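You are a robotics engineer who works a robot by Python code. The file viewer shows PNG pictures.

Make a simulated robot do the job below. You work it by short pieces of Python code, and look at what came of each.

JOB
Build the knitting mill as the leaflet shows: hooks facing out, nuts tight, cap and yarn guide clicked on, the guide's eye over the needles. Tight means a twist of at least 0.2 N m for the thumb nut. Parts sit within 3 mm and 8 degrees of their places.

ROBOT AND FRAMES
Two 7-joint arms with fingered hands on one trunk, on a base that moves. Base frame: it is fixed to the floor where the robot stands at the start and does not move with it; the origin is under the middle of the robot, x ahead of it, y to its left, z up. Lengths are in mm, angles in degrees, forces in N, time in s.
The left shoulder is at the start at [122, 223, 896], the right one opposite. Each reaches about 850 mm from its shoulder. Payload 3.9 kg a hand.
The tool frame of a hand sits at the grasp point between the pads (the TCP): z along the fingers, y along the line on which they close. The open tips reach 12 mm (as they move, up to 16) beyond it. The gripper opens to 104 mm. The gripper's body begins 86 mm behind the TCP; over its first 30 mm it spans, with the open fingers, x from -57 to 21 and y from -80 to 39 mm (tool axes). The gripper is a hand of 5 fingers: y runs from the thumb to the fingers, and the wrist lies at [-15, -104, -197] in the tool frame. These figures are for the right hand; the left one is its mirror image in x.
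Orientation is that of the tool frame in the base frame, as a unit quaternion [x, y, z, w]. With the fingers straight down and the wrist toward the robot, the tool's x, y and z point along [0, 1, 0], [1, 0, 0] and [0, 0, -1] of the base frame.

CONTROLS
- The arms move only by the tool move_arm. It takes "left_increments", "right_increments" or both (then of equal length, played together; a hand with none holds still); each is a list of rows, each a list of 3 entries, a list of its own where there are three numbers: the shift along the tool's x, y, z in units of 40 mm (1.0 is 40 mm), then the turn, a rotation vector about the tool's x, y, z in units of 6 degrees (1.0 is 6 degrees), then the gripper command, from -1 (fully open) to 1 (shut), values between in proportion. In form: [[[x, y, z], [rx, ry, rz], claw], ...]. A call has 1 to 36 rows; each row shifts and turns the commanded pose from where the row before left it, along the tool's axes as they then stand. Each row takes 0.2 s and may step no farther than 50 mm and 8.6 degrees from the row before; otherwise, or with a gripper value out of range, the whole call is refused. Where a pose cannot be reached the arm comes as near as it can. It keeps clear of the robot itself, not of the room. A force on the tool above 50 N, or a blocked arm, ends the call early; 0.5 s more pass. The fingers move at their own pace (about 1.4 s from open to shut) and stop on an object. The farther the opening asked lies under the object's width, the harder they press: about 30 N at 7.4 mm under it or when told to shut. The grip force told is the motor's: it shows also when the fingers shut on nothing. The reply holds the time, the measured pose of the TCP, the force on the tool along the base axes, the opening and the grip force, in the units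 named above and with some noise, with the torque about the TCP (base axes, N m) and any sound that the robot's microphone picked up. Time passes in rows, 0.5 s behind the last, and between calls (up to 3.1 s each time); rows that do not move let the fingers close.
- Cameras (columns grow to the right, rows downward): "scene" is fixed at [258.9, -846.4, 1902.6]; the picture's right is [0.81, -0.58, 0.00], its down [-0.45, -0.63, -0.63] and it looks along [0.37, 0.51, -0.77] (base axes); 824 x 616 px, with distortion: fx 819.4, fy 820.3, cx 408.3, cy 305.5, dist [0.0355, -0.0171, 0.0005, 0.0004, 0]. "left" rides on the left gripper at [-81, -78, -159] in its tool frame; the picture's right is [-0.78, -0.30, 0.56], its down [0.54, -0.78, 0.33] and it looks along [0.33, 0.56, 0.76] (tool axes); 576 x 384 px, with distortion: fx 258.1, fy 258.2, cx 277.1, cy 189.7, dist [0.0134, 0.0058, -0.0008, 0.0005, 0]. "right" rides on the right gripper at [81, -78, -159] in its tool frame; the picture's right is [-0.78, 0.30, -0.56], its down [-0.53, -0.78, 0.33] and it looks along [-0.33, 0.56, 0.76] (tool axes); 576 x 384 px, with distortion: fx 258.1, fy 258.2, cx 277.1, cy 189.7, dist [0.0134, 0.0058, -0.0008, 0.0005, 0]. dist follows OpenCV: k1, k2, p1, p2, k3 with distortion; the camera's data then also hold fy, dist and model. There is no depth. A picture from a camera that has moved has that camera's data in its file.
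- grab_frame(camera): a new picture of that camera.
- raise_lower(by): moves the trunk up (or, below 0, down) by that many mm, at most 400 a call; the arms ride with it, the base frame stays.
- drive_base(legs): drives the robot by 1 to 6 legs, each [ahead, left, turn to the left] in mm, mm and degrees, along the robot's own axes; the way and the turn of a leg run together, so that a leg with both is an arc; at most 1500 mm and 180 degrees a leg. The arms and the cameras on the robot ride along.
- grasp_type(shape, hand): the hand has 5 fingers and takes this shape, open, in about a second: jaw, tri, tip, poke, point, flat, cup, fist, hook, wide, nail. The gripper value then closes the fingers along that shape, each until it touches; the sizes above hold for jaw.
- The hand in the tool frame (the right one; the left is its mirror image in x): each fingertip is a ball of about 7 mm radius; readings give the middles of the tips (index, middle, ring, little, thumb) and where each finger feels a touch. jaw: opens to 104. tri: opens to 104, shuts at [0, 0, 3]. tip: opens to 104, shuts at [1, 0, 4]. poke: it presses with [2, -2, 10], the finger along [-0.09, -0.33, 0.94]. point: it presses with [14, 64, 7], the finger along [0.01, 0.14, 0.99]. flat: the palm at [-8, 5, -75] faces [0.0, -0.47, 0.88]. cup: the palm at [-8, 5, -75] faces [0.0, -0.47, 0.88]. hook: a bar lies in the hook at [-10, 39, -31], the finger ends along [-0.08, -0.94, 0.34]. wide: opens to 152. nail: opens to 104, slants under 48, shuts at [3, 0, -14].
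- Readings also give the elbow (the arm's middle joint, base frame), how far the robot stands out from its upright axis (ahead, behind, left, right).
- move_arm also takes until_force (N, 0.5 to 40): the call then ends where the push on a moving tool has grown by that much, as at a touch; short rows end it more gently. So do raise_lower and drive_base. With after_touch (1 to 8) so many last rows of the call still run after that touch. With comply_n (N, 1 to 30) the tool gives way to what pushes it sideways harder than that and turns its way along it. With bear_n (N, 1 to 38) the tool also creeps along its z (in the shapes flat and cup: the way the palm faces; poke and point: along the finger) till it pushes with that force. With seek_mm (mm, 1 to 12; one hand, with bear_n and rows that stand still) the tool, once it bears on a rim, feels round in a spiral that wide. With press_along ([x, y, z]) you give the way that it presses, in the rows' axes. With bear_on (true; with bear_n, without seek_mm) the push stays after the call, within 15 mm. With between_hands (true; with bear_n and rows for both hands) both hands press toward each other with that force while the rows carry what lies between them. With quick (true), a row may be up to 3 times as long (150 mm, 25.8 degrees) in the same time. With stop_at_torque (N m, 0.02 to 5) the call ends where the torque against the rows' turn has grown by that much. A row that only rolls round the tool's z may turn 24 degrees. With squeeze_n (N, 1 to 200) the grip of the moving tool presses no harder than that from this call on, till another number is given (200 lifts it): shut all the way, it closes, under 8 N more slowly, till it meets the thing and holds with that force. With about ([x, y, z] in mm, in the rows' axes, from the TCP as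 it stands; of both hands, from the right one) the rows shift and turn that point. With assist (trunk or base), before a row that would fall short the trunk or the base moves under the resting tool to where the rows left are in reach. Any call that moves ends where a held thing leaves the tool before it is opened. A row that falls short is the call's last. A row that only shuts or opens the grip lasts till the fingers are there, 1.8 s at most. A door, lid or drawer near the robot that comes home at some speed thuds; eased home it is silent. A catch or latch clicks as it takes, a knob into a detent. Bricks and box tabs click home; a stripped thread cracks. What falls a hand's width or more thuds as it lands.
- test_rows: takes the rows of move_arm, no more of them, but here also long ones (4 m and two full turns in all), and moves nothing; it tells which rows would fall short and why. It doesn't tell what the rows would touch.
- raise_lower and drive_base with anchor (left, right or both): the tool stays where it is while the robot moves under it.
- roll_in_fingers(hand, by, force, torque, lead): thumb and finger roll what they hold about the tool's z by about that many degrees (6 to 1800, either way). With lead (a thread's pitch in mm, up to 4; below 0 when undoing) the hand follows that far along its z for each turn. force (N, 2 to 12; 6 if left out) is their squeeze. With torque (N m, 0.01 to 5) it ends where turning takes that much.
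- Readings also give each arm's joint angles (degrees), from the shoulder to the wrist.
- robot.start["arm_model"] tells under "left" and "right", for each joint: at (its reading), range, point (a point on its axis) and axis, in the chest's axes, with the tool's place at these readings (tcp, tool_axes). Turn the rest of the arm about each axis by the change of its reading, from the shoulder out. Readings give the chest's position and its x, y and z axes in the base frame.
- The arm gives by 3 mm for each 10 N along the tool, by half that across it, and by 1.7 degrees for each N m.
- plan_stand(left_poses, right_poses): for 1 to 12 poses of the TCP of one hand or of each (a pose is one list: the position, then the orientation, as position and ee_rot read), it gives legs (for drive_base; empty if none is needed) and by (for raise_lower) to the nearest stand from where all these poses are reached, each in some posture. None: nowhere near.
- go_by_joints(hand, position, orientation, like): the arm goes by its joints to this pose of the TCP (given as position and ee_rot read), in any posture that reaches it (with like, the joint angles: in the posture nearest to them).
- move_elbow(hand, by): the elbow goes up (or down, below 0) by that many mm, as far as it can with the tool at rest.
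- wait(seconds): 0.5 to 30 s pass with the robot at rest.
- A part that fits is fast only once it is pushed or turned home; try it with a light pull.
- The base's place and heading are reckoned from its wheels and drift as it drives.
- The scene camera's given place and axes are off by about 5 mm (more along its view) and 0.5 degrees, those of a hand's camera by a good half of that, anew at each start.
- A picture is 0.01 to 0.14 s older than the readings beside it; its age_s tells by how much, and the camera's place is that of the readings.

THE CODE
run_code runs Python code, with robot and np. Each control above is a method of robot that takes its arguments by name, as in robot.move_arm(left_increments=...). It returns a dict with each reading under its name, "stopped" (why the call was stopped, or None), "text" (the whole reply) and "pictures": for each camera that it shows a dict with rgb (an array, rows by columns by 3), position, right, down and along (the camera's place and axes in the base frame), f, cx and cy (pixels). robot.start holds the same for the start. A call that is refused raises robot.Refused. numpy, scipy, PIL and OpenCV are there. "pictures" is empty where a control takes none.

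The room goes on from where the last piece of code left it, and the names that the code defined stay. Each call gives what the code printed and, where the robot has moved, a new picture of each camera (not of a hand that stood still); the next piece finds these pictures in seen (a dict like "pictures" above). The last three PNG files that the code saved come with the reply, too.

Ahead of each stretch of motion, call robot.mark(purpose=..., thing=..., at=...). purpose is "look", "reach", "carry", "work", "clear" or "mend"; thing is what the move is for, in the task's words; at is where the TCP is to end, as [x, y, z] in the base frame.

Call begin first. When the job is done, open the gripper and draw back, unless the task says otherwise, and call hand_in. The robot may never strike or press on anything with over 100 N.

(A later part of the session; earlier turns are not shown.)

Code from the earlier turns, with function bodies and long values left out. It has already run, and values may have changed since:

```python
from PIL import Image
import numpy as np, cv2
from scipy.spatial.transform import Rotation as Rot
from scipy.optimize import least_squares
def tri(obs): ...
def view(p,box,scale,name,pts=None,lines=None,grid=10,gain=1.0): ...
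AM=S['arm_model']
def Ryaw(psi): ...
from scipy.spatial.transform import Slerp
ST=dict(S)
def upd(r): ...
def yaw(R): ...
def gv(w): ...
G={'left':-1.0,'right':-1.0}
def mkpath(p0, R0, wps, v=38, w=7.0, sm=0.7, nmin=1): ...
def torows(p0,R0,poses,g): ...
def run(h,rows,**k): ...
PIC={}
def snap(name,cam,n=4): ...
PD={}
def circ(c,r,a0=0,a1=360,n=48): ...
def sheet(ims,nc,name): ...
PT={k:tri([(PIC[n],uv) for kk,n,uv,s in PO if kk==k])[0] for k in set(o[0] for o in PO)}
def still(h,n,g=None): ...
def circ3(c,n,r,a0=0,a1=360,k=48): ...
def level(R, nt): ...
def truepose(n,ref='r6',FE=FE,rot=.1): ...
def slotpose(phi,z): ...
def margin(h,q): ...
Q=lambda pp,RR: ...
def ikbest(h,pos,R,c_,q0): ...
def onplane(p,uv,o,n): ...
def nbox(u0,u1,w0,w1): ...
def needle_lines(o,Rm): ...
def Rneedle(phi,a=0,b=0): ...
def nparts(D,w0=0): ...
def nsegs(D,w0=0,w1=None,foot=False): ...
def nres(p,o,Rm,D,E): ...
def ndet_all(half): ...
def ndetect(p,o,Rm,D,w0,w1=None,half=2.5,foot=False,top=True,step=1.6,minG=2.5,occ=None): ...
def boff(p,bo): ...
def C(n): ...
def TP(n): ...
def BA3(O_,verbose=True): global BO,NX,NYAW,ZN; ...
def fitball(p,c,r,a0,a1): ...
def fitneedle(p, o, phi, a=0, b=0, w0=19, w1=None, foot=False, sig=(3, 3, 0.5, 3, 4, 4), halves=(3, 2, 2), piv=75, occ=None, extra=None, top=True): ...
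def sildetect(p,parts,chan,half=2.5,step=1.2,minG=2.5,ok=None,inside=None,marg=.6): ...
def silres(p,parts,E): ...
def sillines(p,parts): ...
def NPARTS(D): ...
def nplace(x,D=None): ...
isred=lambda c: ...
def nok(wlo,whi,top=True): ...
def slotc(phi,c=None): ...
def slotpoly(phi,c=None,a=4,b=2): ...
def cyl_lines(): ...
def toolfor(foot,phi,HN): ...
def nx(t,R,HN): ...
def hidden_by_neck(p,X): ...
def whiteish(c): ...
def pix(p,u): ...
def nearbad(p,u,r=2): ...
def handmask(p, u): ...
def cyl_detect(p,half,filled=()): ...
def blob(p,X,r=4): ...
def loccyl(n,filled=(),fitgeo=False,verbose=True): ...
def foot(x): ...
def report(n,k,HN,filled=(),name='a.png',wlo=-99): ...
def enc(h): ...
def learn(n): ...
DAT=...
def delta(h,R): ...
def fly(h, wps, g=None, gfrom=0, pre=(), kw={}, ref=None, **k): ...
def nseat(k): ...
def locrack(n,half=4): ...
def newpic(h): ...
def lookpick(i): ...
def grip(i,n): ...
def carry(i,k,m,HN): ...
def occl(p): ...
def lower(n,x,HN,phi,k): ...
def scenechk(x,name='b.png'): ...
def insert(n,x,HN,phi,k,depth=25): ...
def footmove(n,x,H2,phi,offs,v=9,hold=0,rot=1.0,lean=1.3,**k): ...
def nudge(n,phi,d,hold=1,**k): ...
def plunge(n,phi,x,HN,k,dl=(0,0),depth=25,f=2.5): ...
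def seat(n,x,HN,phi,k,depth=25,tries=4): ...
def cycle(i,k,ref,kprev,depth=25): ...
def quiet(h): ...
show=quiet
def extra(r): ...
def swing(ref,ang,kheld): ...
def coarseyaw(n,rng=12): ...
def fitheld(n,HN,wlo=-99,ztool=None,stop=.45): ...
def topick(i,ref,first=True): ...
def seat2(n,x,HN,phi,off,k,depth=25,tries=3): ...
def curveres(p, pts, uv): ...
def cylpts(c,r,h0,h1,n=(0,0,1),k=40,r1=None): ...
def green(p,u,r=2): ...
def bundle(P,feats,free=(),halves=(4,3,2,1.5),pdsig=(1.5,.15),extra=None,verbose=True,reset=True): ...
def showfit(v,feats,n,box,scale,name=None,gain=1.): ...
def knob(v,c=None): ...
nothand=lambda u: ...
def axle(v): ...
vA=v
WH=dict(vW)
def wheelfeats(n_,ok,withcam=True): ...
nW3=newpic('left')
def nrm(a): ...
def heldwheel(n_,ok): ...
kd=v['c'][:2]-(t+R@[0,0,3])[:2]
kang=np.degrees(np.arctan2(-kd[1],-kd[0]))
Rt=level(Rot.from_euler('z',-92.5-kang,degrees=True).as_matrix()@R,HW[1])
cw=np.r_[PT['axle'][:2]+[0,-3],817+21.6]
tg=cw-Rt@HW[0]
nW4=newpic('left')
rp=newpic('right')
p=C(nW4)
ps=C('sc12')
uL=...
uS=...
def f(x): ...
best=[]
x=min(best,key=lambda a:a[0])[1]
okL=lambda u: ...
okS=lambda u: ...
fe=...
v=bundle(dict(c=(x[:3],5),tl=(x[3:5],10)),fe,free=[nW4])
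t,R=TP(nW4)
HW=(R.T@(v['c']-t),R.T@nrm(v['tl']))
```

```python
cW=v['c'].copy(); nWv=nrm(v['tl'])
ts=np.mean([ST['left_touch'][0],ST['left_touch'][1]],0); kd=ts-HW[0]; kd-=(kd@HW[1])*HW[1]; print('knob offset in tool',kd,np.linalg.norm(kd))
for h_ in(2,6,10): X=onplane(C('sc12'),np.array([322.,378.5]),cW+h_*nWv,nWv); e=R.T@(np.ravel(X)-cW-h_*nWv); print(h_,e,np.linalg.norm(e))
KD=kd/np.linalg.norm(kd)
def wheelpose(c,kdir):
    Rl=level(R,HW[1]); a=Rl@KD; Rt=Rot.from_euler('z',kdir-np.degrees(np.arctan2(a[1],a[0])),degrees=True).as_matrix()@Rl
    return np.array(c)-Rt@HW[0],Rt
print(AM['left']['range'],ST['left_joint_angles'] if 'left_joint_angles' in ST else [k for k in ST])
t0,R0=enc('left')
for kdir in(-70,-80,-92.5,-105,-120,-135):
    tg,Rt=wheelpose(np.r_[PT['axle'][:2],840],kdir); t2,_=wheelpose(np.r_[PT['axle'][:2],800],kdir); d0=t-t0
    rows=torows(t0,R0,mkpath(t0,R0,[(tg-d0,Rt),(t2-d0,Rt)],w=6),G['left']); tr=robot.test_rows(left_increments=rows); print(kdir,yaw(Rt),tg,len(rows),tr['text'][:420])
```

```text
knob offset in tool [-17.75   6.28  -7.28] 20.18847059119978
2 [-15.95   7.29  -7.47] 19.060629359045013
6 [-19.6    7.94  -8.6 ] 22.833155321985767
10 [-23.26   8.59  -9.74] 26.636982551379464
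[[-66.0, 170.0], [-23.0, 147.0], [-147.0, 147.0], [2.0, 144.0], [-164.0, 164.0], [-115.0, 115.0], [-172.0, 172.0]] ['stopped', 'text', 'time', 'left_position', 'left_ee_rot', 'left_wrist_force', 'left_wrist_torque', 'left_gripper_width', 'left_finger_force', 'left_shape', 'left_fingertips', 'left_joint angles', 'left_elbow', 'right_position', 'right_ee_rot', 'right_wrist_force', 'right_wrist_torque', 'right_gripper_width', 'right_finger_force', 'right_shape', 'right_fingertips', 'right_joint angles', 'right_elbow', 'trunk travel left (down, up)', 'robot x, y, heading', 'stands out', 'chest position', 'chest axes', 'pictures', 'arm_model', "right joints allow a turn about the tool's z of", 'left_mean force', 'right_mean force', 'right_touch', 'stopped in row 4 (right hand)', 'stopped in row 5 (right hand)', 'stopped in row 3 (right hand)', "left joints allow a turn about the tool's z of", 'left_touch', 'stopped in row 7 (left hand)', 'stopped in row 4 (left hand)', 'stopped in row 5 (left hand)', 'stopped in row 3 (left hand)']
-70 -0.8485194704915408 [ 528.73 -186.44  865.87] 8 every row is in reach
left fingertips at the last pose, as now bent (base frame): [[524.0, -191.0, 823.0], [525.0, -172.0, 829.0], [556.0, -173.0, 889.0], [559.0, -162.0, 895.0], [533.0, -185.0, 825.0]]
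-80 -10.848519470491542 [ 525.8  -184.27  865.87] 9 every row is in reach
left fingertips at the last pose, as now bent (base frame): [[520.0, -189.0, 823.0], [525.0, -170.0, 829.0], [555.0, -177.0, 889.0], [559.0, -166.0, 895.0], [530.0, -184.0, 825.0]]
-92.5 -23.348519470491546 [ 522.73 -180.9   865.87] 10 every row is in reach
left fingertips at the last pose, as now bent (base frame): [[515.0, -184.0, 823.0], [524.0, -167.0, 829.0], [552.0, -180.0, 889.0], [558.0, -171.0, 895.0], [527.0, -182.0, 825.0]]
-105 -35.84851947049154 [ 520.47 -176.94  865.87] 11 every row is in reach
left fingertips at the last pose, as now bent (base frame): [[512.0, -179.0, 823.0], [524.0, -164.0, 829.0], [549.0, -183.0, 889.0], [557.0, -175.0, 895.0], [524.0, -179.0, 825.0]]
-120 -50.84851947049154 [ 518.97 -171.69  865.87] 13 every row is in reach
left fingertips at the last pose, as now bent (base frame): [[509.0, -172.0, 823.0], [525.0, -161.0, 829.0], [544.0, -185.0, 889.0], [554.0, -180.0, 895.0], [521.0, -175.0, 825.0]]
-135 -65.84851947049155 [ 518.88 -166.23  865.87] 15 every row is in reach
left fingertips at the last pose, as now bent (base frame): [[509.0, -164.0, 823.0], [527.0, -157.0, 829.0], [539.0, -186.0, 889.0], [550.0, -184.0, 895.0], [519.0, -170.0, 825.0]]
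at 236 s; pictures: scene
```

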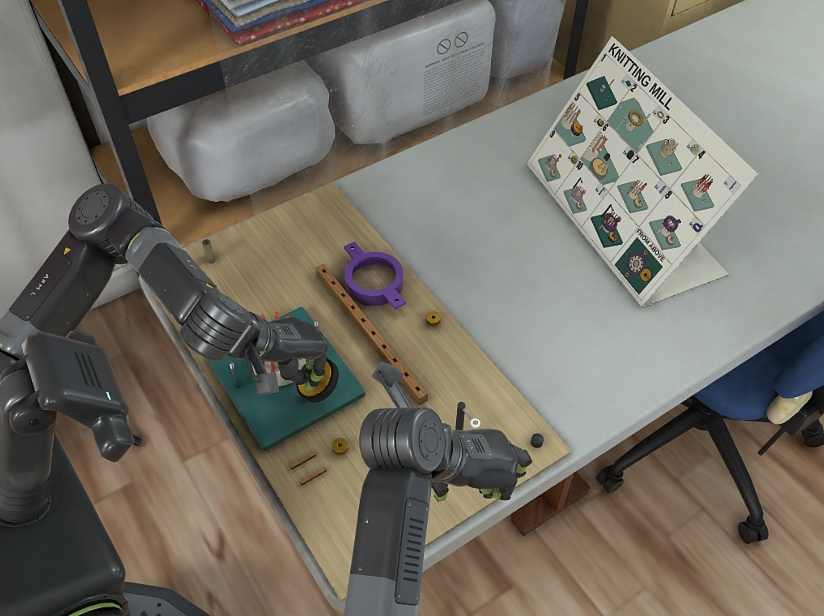

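```python
def objmove(h,n,off,wps,hold=0,v=10,w=4.,sm=.6,g=None,test=True,**k):
    # wps: way points (position of the held point 'off', tool orientation[, speed]) in true coordinates; n: located picture at the present pose
    t,R=TP(n); off=np.array(off,float); ps=mkpath(t+R@off,R,wps,v=v,w=w,sm=sm); ps=[(pp-RR@off,RR) for pp,RR in ps]
    rows=torows(t,R,ps,G[h] if g is None else g)+still(h,hold,g)
    if test:
        tr=robot.test_rows(**{h+'_increments':rows[:36]})
        if 'every row is in reach' not in tr['text']: print(tr['text']); raise RuntimeError('out of reach')
    return run(h,rows,**k)
ct=np.r_[PT['axle'][:2]+[0,-3.5],839.5]; tg,Rt=wheelpose(ct,-92.5)
robot.mark(purpose='mend',thing='crank wheel',at=tg.tolist())
Rm=Slerp([0,1],Rot.from_matrix([R,Rt]))(.45).as_matrix()
objmove('left',nW4,HW[0],[(cW+[-3,0,7],Rm),(ct,Rt)],v=6,w=4.5)
nW5=newpic('left'); snap('sc13','scene',8); print(ST['left_fingertips'])
t,R=TP(nW5); cc=circ3(t+R@HW[0],R@HW[1],WH['ry'])
sheet([view(C(nW5),(215,165,335,285),6,None,gain=1.4,lines=[cc]),view(C('sc13'),(270,345,340,415),10.3,None,gain=1.3,lines=[cc])],2,'a.png')
```

```text
left [ 526.21 -185.02  868.63] yaw -18.8 F [-0.6, -0.4, 0.4] w 0.0 grip 21.9 q [ 135   18  -83   92   94 -101   51] stopped in row 10 (left hand): the held thing left the tool; the commanded pose is now the measured one
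[[-7.6, -3.3, 1.9], [9.6, -7.1, -1.9], [25.2, -5.3, -66.5], [37.3, -6.5, -70.2], [0.9, 9.7, -4.9]]
at 239 s; pictures: scene, left, a.png
```

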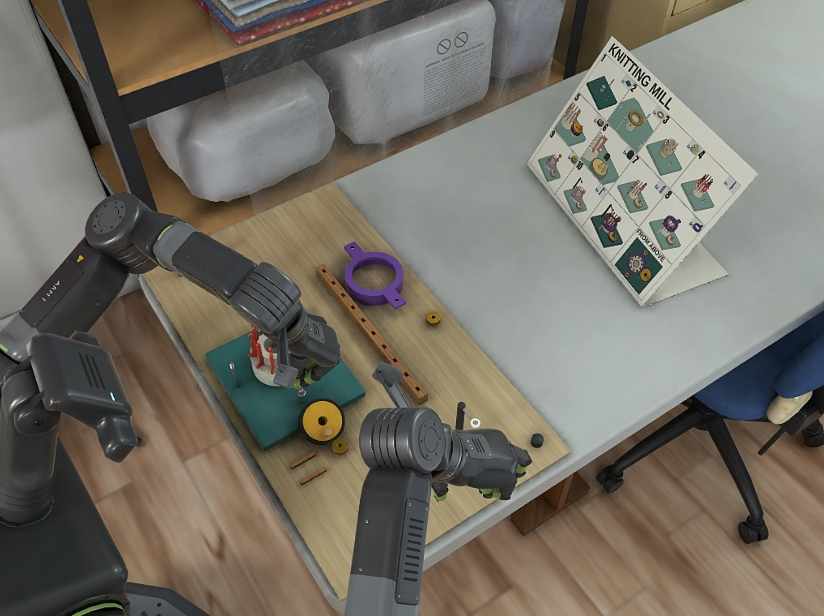

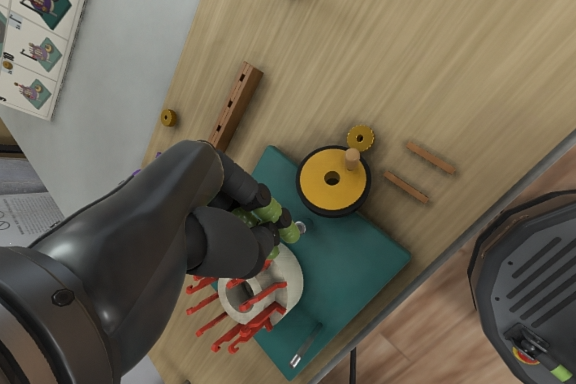

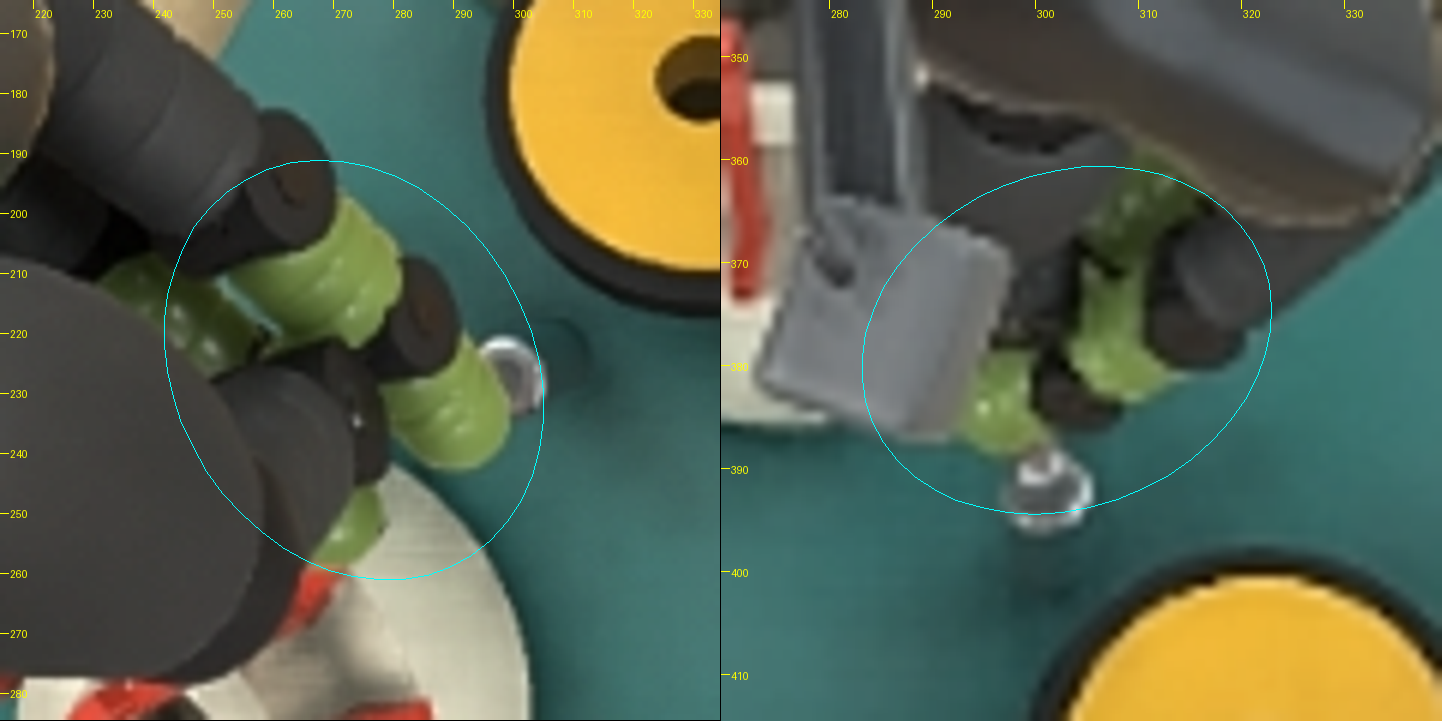

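```python
PD[nW5]=np.zeros(6); p=C(nW5); ps=C('sc13')
sheet([view(p,(285,110,405,230),6,None,pts=[PT['nB'],PT['axle']]),view(ps,(285,385,365,465),9,None,pts=[PT['nB'],PT['axle']])],2,'a.png')
d=np.abs(PIC['sc13']['rgb'].astype(int)-PIC['sc10']['rgb'].astype(int)).max(2); Image.fromarray(np.clip(d*4,0,255).astype(np.uint8)).crop((180,280,440,500)).resize((1040,880),Image.BICUBIC).save('b.png')
```

```text
at 239 s; pictures: a.png, b.png
```

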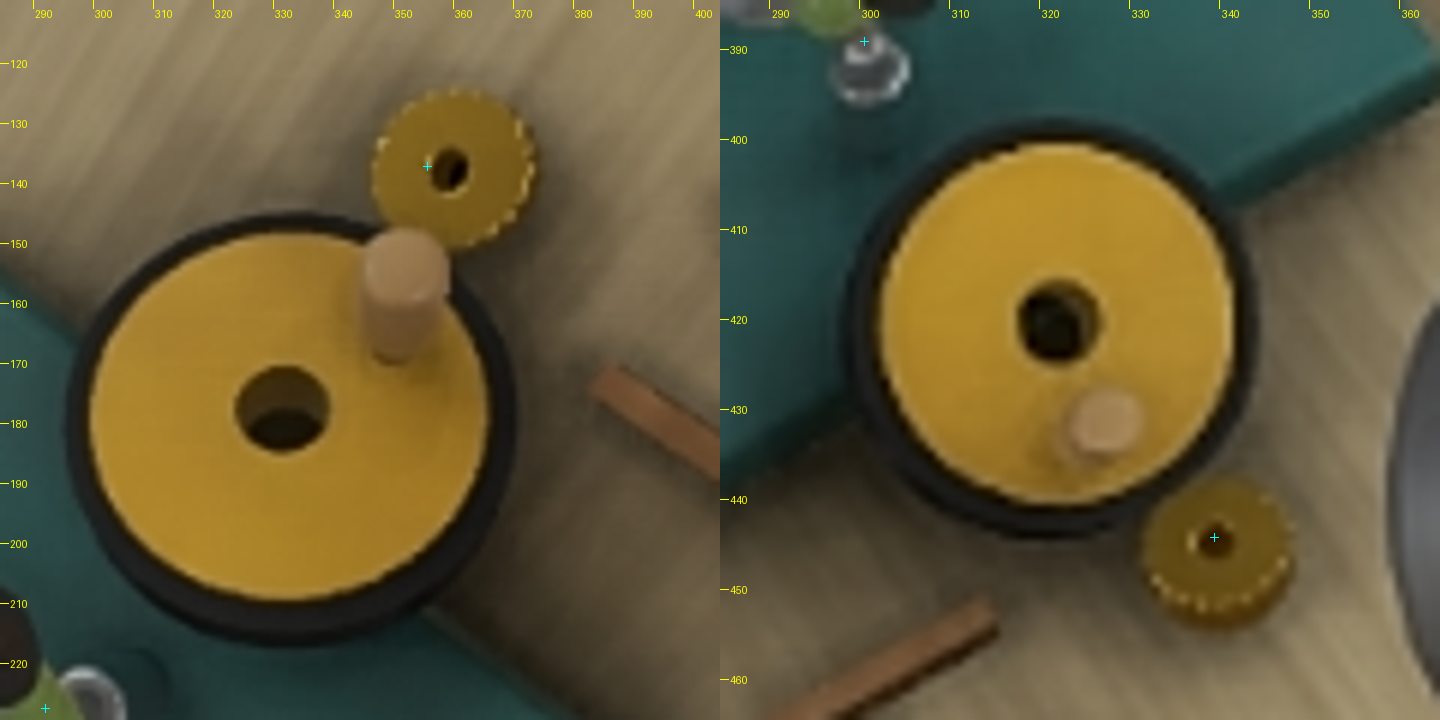

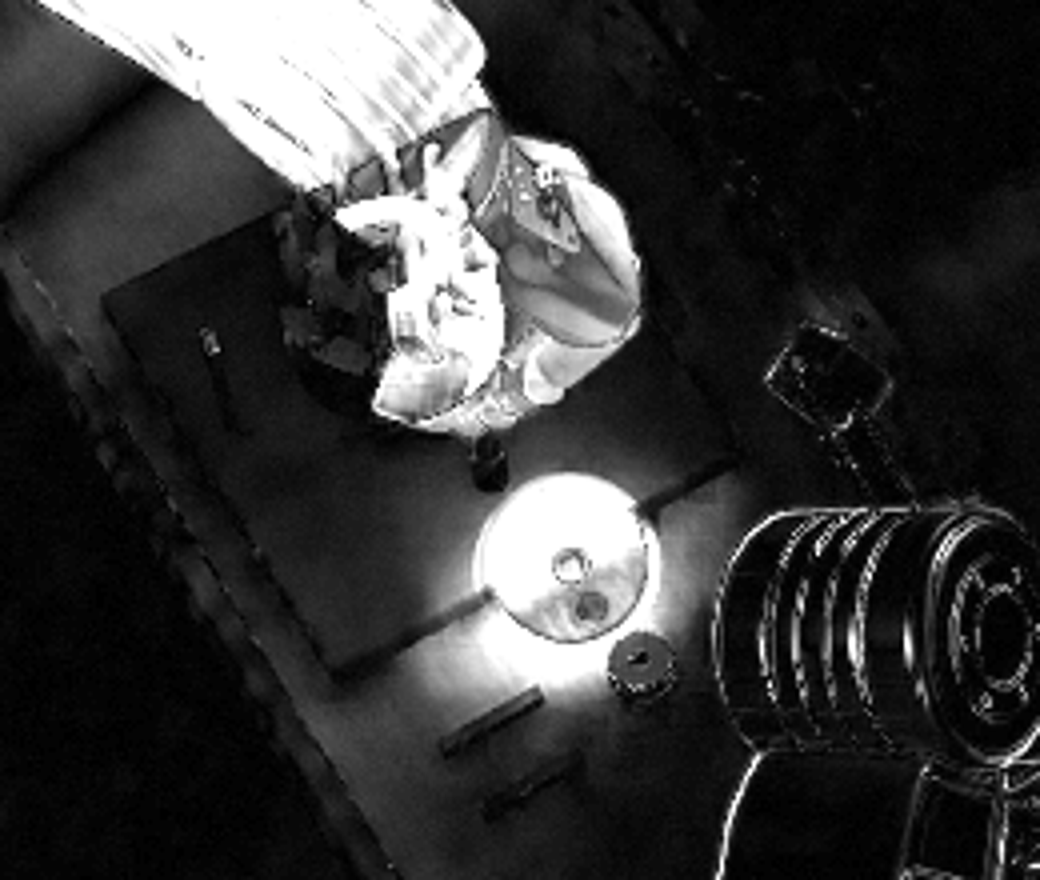

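```python
X,res=tri([(p,np.array([331.5,177.8])),(ps,np.array([322.2,420.3]))]); print(X,res)
def wf(n_,ok):
    return heldwheel(n_,ok)+[dict(n=n_,kind='c',t='hole',f=lambda v:circ3(v['c'],nrm(v['tl']),WH['rh'],k=30),ok=ok,half=3)]
okL=lambda u:not(u[0]>343 and u[1]<163 and u[0]<362); okS=lambda u:not(u[0]>329 and u[1]>436)
def axf(n_,ok=lambda u:True): return [dict(n=n_,kind='s',t='ax',f=lambda v:axle(vA),minG=3,step=1.,half=3,ok=ok)]
def cylf(n_,ok=lambda u:True,c=None):
    def o2(u,n_=n_): return ok(u) and not nearbad(PIC[n_],u)
    return [dict(n=n_,kind='c',t='cI',f=lambda v:circ(np.r_[v['cy'],838.66],18.2,n=50),ok=o2,sig=.6),
            dict(n=n_,kind='s',t='cB',f=lambda v:[cylpts(np.r_[v['cy'],0],44,781.5,818.2,k=48)],ok=o2,sig=.6,chan=[-.5,-.25,-.25],step=2.5)]
fe=wf(nW5,okL)+wf('sc13',okS)+cylf(nW5,lambda u:u[1]>283 or u[0]>280)
v=bundle(dict(c=(X,4),tl=([0,-22],15),cy=([543.1,-88],.6)),fe,free=[nW5],halves=(5,4,3,2,1.5)); vF=v
sheet([showfit(v,fe,nW5,(200,110,405,335),3.2),showfit(v,fe,'sc13',(285,385,365,465),9)],2,'a.png')
nF=nrm(v['tl']); cF=v['c']
for q,u in((C(nW5),(352.2,154)),(ps,(327.3,431.3))):
    K_=np.ravel(onplane(q,np.array(u,float),cF+27.5*nF,nF))-27.5*nF-cF; print(K_,np.linalg.norm(K_),np.degrees(np.arctan2(K_[1],K_[0])))
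print(tri([(C(nW5),np.array([359.4,137.8])),(ps,np.array([339.6,444.6]))]))
```

```text
[ 539.79 -227.27  789.32] [-0.79 -0.44 -1.09  0.97]
   c [ 541.39 -228.17  791.64] +- [0.19 0.4  0.69]
   tl [ -0.05 -28.46] +- [0.34 0.38]
   cy [543.37 -87.96] +- [0.36 0.32]
   pd l_91 [-3.12 -1.81 -1.49  0.01 -0.09  0.06]
   feats [('l_91', 'yel', 62, 0.17), ('l_91', 'tyre', 72, 0.13), ('l_91', 'hole', 30, 0.2), ('sc13', 'yel', 66, 0.15), ('sc13', 'tyre', 44, 0.11), ('sc13', 'hole', 30, 0.09), ('l_91', 'cI', 14, 0.18), ('l_91', 'cB', 23, 0.23)]
[ -7.94 -17.36  -9.42] 21.283127793709337 -114.58159293121831
[ -7.83 -16.44  -8.92] 20.273285998053208 -115.46607625519
(array([ 544.48, -271.76,  775.13]), array([-0.03, -0.02, -0.05,  0.04]))
at 239 s; pictures: a.png
```

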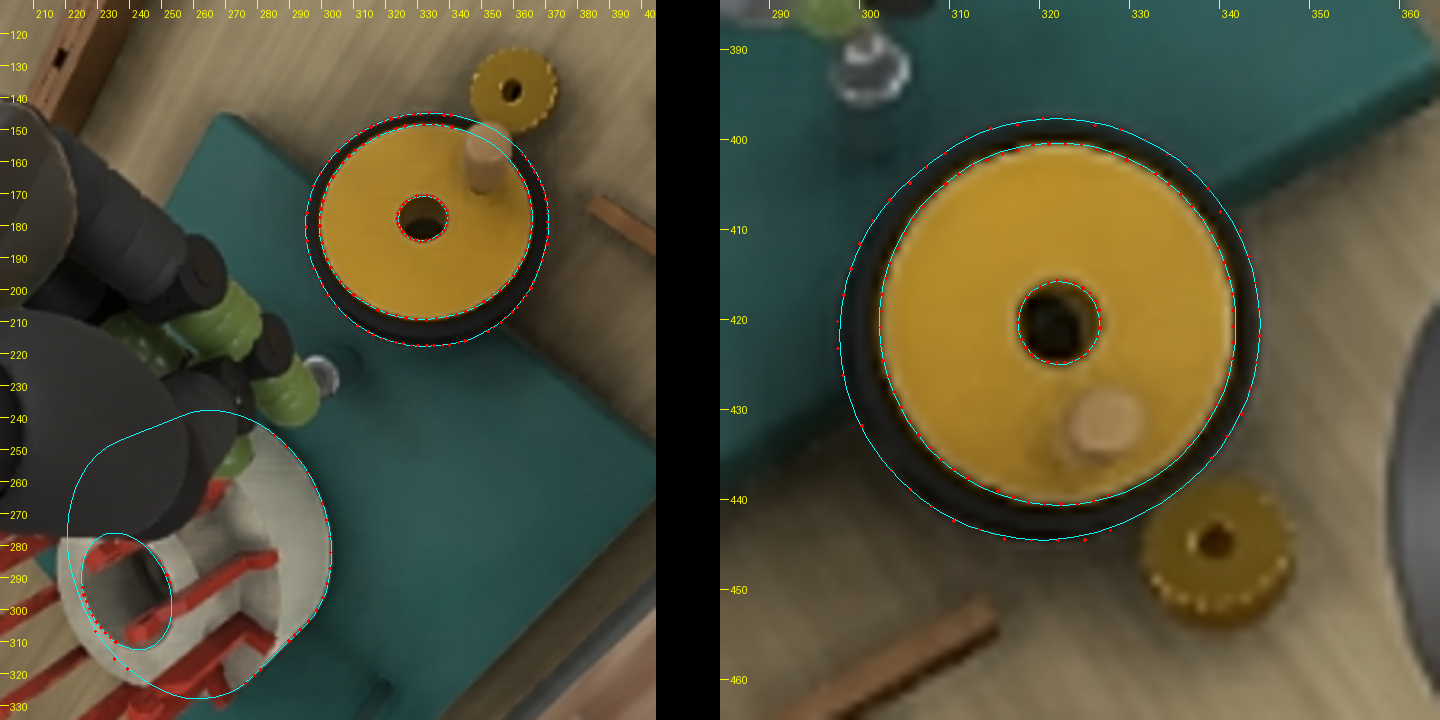

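```python
def flyrows(h,wps,g=None,gfrom=0,ref=None,**k):
    t0,R0=enc(h); d0=(TP(ref)[0]-t0) if ref else delta(h,R0); W=[]; Rl=R0
    for wp in wps:
        Rl=wp[1] if wp[1] is not None else Rl
        near=np.linalg.norm((np.array(wp[0])-t0-d0)[:2])<15 and abs((yaw(Rl)-yaw(R0)+180)%360-180)<10
        W.append((np.array(wp[0],float)-(d0 if near else delta(h,Rl)),Rl)+tuple(wp[2:]))
    ps=mkpath(t0,R0,W,**k); gs=[G[h] if (g is None or i<gfrom) else g for i in range(len(ps))]
    return torows(t0,R0,ps,gs)
def run2(L,Rr,dl=0,dr=0,**k):
    z=lambda g:[[0,0,0],[0,0,0],g]
    L=[z(G['left'])]*dl+L; Rr=[z(G['right'])]*dr+Rr; N=max(len(L),len(Rr)); L=L+[z(L[-1][2])]*(N-len(L)); Rr=Rr+[z(Rr[-1][2])]*(N-len(Rr))
    for i in range(0,N,36):
        tr=robot.test_rows(left_increments=L[i:i+36],right_increments=Rr[i:i+36])
        if 'every row is in reach' not in tr['text'] or 'short' in tr['text']: print(tr['text']); raise RuntimeError('out of reach')
        r=robot.move_arm(left_increments=L[i:i+36],right_increments=Rr[i:i+36],**k); upd(r); G['left']=L[i:i+36][-1][2]; G['right']=Rr[i:i+36][-1][2]; show('left'); show('right'); extra(r)
        if r['stopped']: break
    return r
PT['nB']=np.array([544.5,-271.8,775.1])
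print([(round(yaw(R_)),np.round(d,1)) for h,R_,d in DAT if h=='right'], ST['right_fingertips'])
Rtilt=Rot.from_rotvec(np.cross([0,0,1],nF)/np.linalg.norm(np.cross([0,0,1],nF))*np.arccos(nF[2])).as_matrix()
RgW=Rtilt@Ryaw(-15); gW=cF-6*nF-RgW@[0,0,3]; print(gW)
t,R=TP(nW5)
L=flyrows('left',[(t+[4,0,25],R,16),([535,-160,935],Ryaw(-25)),([555,60,935],Ryaw(-60)),([565,200,880],Ryaw(-80)),([565,205,862],Ryaw(-80),16)],g=gv(30),gfrom=4,ref=nW5,v=38)
Rr=flyrows('right',[([570,-380,920],Slerp([0,1],Rot.from_matrix([Ryaw(-15),RgW]))(.6).as_matrix()),(gW+85*nF,RgW),(gW+48*nF,RgW,16)],g=gv(90),v=30,w=5)
print(len(L),len(Rr))
robot.mark(purpose='mend',thing='crank wheel',at=gW.tolist())
run2(L,Rr,dr=4)
nR=newpic('right'); nS=newpic('left'); snap('sc14','scene',6)
```

```text
[] [[7.9, 46.2, 4.0], [-8.9, 45.6, 3.7], [-25.6, -6.7, -56.0], [-37.0, -8.0, -62.1], [0.5, -47.4, 2.6]]
[ 541.39 -226.74  789.  ]
18 13
left [563.45 206.09 859.72] yaw -80.2 F [-0.3, 0.1, 0.4] w 12.4 grip 0.1 q [ 117   62  -63   65  116 -106  -66] 
right [ 540.74 -251.39  829.83] yaw -13.3 F [-0.7, -0.9, 0.3] w 88.7 grip 0.1 q [ 137   39  -95  121 -104   70  -69]
at 247 s; pictures: scene, right, left
```

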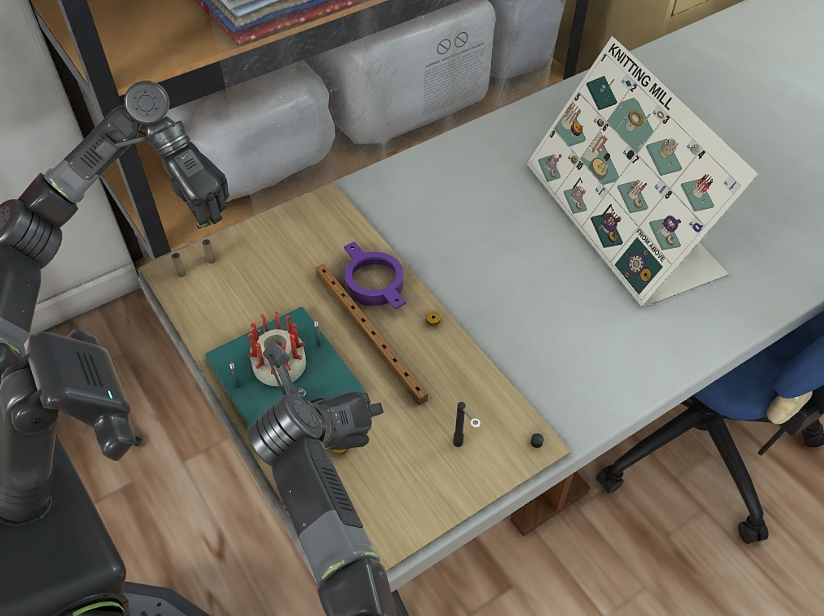

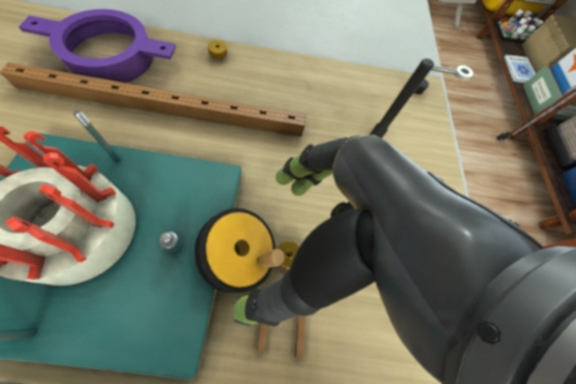

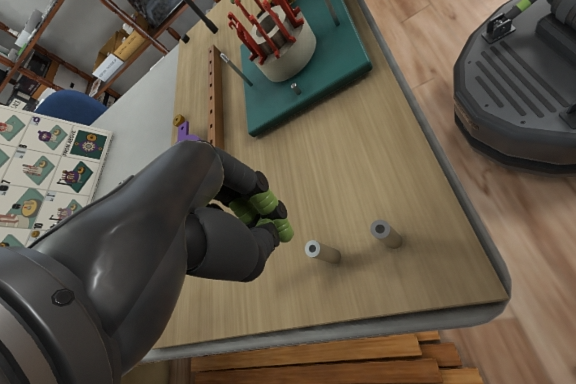

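```python
print(ST['left_fingertips'],ST['left_gripper_width'],G)
PD[nR]=np.zeros(6); p=C(nR)
okR=lambda u:not(u[0]>255 and 245<u[1]<272) and not(u[0]>250 and u[1]>275)
fe=wf(nR,okR)+axf(nR)+cylf(nR,lambda u:u[0]>60)[1:]+[dict(n=nR,kind='c',t='cam',f=lambda v:circ(WH['cam'],WH['rc'],n=70),sig=1.),dict(n=nR,kind='p',t='nA',f=lambda v:PT['nutA'],uv=blob(p,PT['nutA'],4),sig=.7)]
fe=[F for F in fe if F['kind']!='p' or F['uv'] is not None]
v=bundle(dict(c=(cF,.5),tl=(vF['tl'],.5),cy=([543.2,-88],.5)),fe,free=[nR],halves=(5,4,3,2,1.5)); learn(nR)
showfit(v,fe,nR,(60,150,320,330),5,'a.png'); t,R=TP(nR); print(t-enc('right')[0],R.T@(v['c']-t),R.T@nrm(v['tl']))
```

```text
[[-6.6, -2.1, -3.8], [9.7, -3.8, -6.9], [24.7, -6.9, -54.6], [35.7, -8.0, -62.3], [-0.1, 10.3, -7.3]] 12.4 {'left': 0.42307692307692313, 'right': -0.7307692307692308}
   c [ 541.38 -227.8   790.46] +- [0.14 0.16 0.41]
   tl [ -0.5  -28.57] +- [0.28 0.16]
   cy [543.3  -88.23] +- [0.14 0.14]
   pd r_92 [ 2.07 -0.42 -0.07  0.04  0.2   0.45]
   feats [('r_92', 'yel', 56, 0.22), ('r_92', 'tyre', 77, 0.17), ('r_92', 'hole', 30, 0.31), ('r_92', 'ax', 33, 0.44), ('r_92', 'cB', 53, 0.13), ('r_92', 'cam', 70, 0.18), ('r_92', 'nA', 2, 0.21)]
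[ 0.73 -3.06  0.56] [ 4.37 -0.97 47.54] [-0.01 -0.01 -1.  ]
at 249 s; pictures: a.png
```

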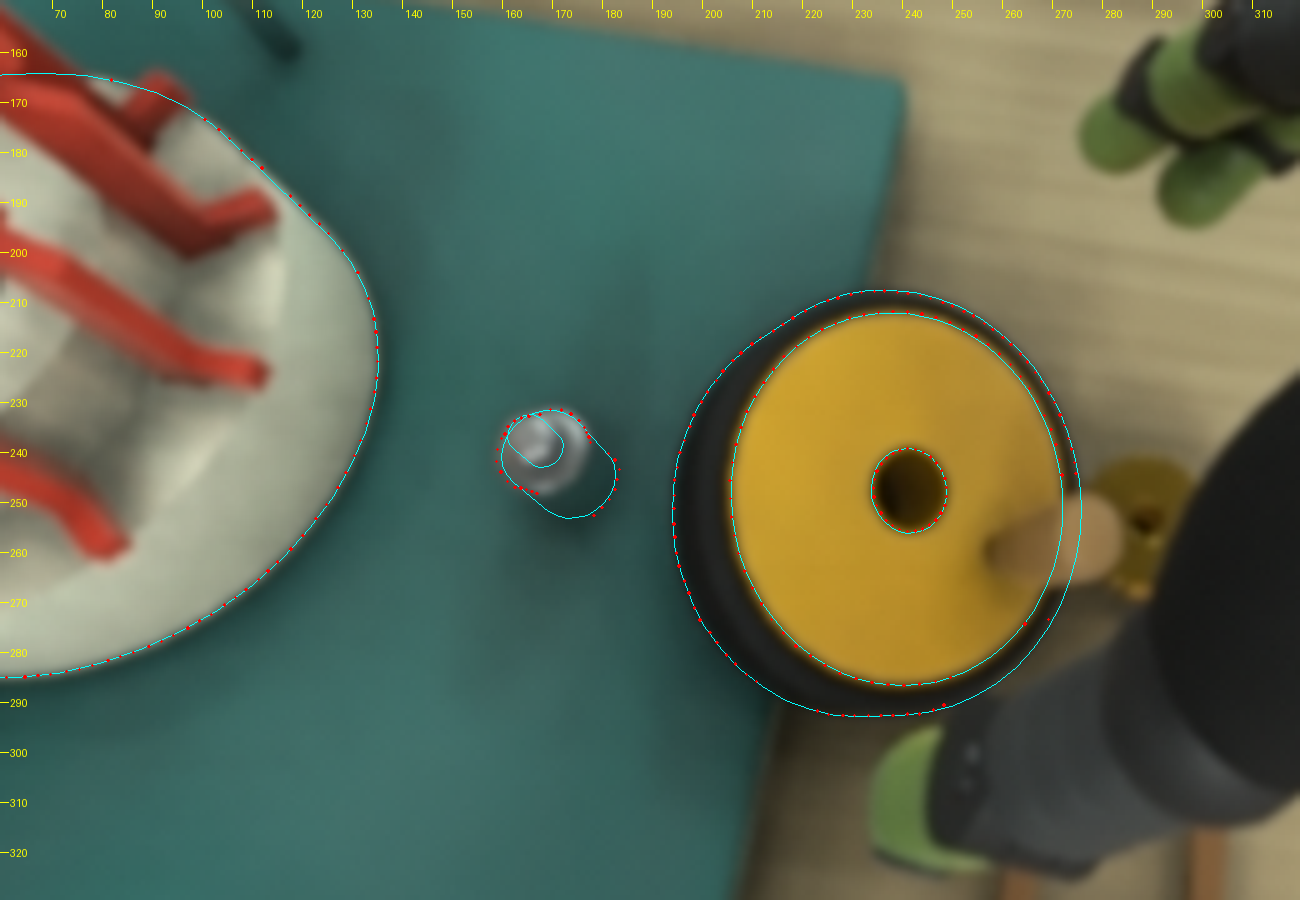

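```python
cF=v['c']; nF=nrm(v['tl']); gW=cF-R@np.array([-.3,-.6,-3.2])
robot.mark(purpose='reach',thing='crank wheel',at=gW.tolist())
objmove('right',nR,[0,0,0],[(gW+22*nF,R,14),(gW,R,8)],g=gv(84),until_force=4)
nR2=newpic('right'); print(ST['right_fingertips'])
fe=wf(nR2,lambda u:u[0]<285 and 205<u[1]<318)[:2]+axf(nR2)+cylf(nR2,lambda u:u[0]>30)[1:]
v=bundle(dict(c=(cF,1),tl=(v['tl'],1),cy=([543.3,-88.2],.3)),fe,free=[nR2],halves=(5,4,3,2,1.5)); learn(nR2)
showfit(v,fe,nR2,(100,150,360,350),5,'a.png'); t,R=TP(nR2); print(t-enc('right')[0],R.T@(v['c']-t),R.T@nrm(v['tl']))
```

```text
right [ 541.77 -222.25  791.09] yaw -13.3 F [0.4, -1.5, 2.5] w 84.8 grip 0.0 q [ 132   34  -97  121 -111   69  -62] 
  >> right_touch: [-, -, [-26.5, -1.5, -31.6], -, -]
[[8.3, 47.9, 3.9], [-9.0, 50.1, 3.0], [-25.6, -6.7, -56.0], [-37.0, -8.0, -62.1], [0.2, -50.3, 3.7]]
   c [ 541.07 -227.62  790.11] +- [0.26 0.16 0.85]
   tl [ -0.86 -28.77] +- [0.46 0.4 ]
   cy [544.16 -88.3 ] +- [0.22 0.12]
   pd r_94 [2.95 0.26 2.63 0.02 0.11 0.09]
   feats [('r_94', 'yel', 24, 0.07), ('r_94', 'tyre', 35, 0.11), ('r_94', 'ax', 36, 0.48), ('r_94', 'cB', 70, 0.11)]
[ 2.41 -3.56 -1.37] [-1.08 -2.01 -1.84] [-0.01 -0.02 -1.  ]
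at 256 s; pictures: scene, right, a.png
```

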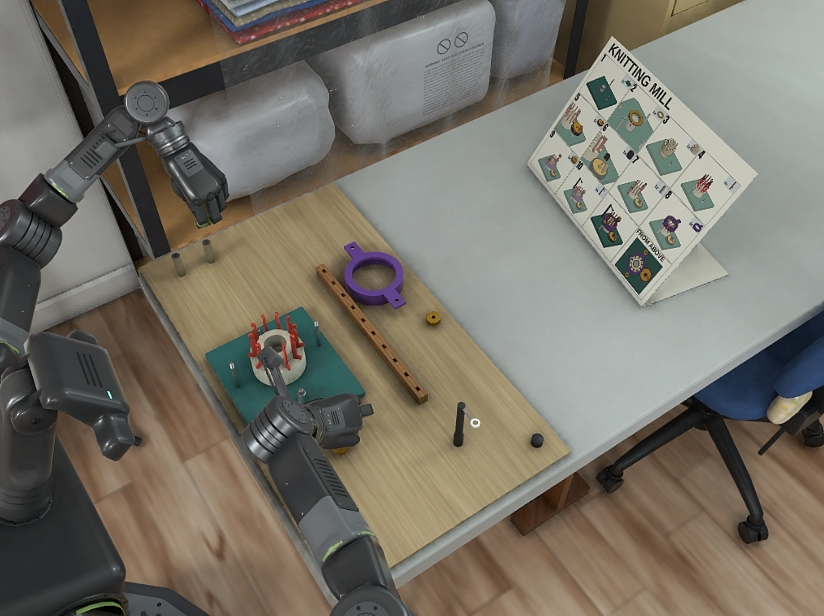

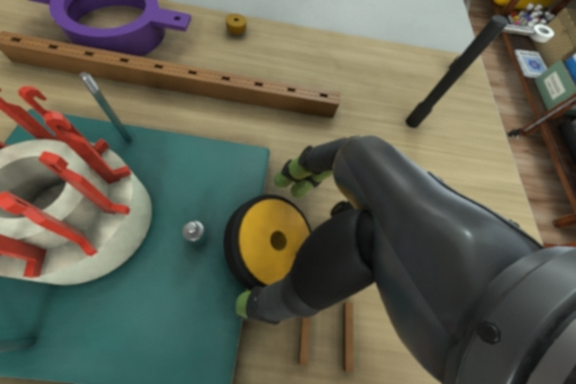

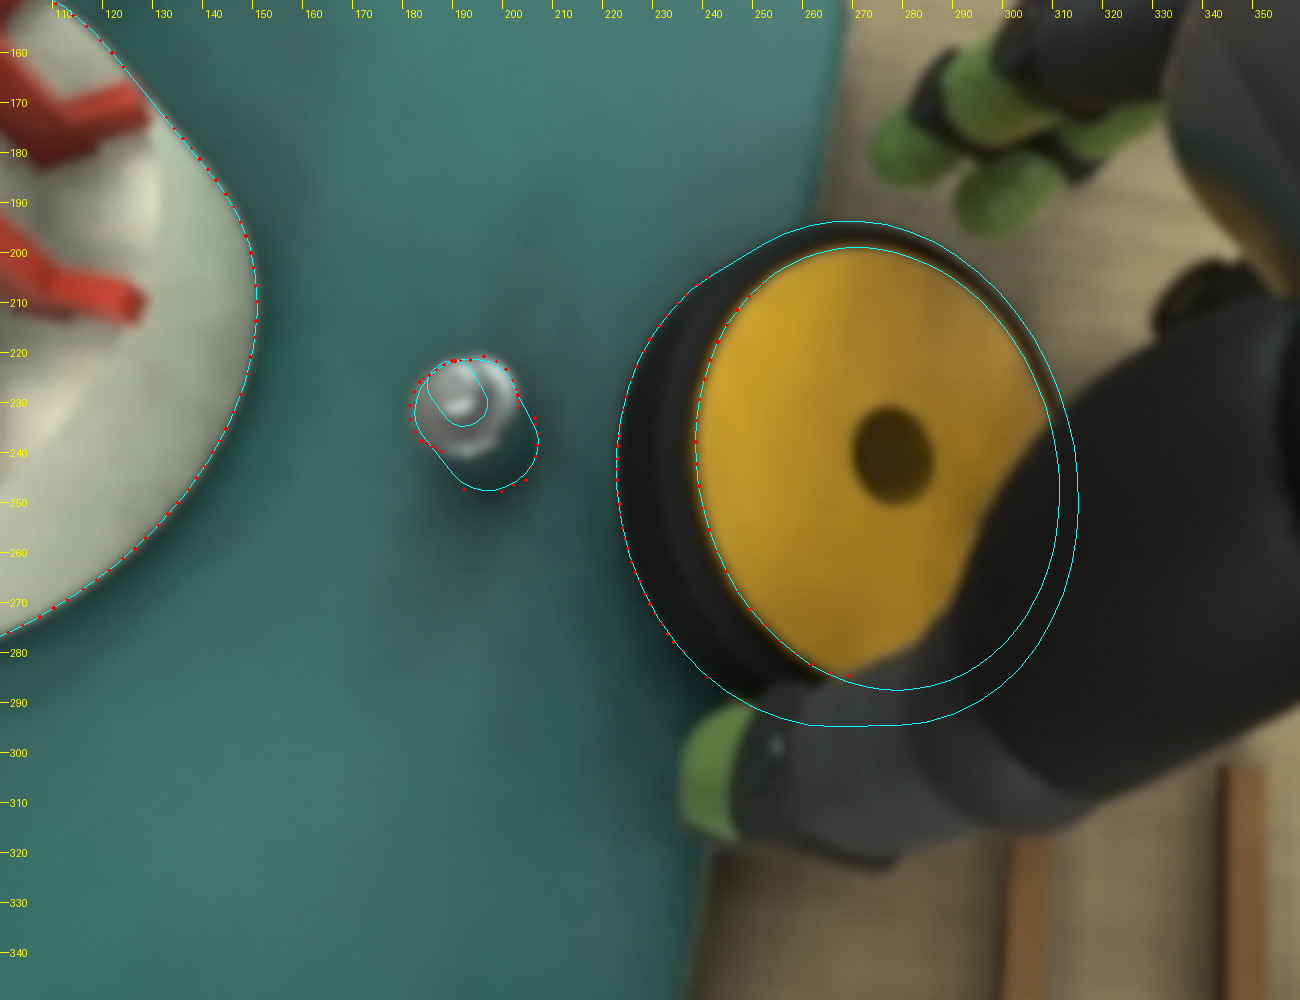

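```python
d=R@np.array([-.6,-1.2,-.8]); robot.mark(purpose='reach',thing='crank wheel',at=(t+d).tolist())
run('right',torows(t,R,[(t+d,R)],G['right'])+still('right',1)+still('right',1,1.0),squeeze_n=16)
nR3=newpic('right'); print(ST['right_fingertips'])
fe=wf(nR3,lambda u:u[0]<292 and 208<u[1]<280 or (u[0]<250 and 200<u[1]<283))+axf(nR3)+cylf(nR3,lambda u:u[0]>30)[1:]
v=bundle(dict(c=(v['c'],2),tl=(v['tl'],3),cy=([543.5,-88.2],.3)),fe,free=[nR3],halves=(5,4,3,2,1.5))
showfit(v,fe,nR3,(100,150,360,350),5,'a.png'); t,R=TP(nR3); HW=(R.T@(v['c']-t),R.T@nrm(v['tl'])); print(t-enc('right')[0],HW)
```

```text
right [ 539.1  -221.94  789.35] yaw -13.2 F [-0.7, 0.1, 1.1] w 66.3 grip 16.0 q [ 132   34  -97  121 -111   69  -62] 
  >> left_mean force: [-0.02, -0.09, -0.33] | right_mean force: [0.29, -0.75, 1.33] | right_touch: [[7.8, 32.3, 3.7], [-6.9, 33.6, 3.6], -, -, [0.0, -37.9, 2.6]]
[[9.9, 35.7, 4.0], [-8.3, 37.7, 4.3], [-24.7, -6.8, -60.4], [-36.2, -7.9, -67.0], [0.7, -43.9, 2.4]]
   c [ 541.31 -227.35  790.04] +- [0.22 0.12 0.54]
   tl [ -1.11 -28.92] +- [0.47 0.32]
   cy [544.26 -88.36] +- [0.22 0.11]
   pd r_95 [ 3.04 -0.95  1.86 -0.04  0.07  0.07]
   feats [('r_95', 'yel', 21, 0.08), ('r_95', 'tyre', 38, 0.08), ('r_95', 'hole', 30, 0.22), ('r_95', 'ax', 39, 0.38), ('r_95', 'cB', 74, 0.13)]
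[ 2.1  -3.51 -1.06] (array([-0.52, -0.28, -2.11]), array([-0.01, -0.02, -1.  ]))
at 262 s; pictures: scene, right, a.png
```

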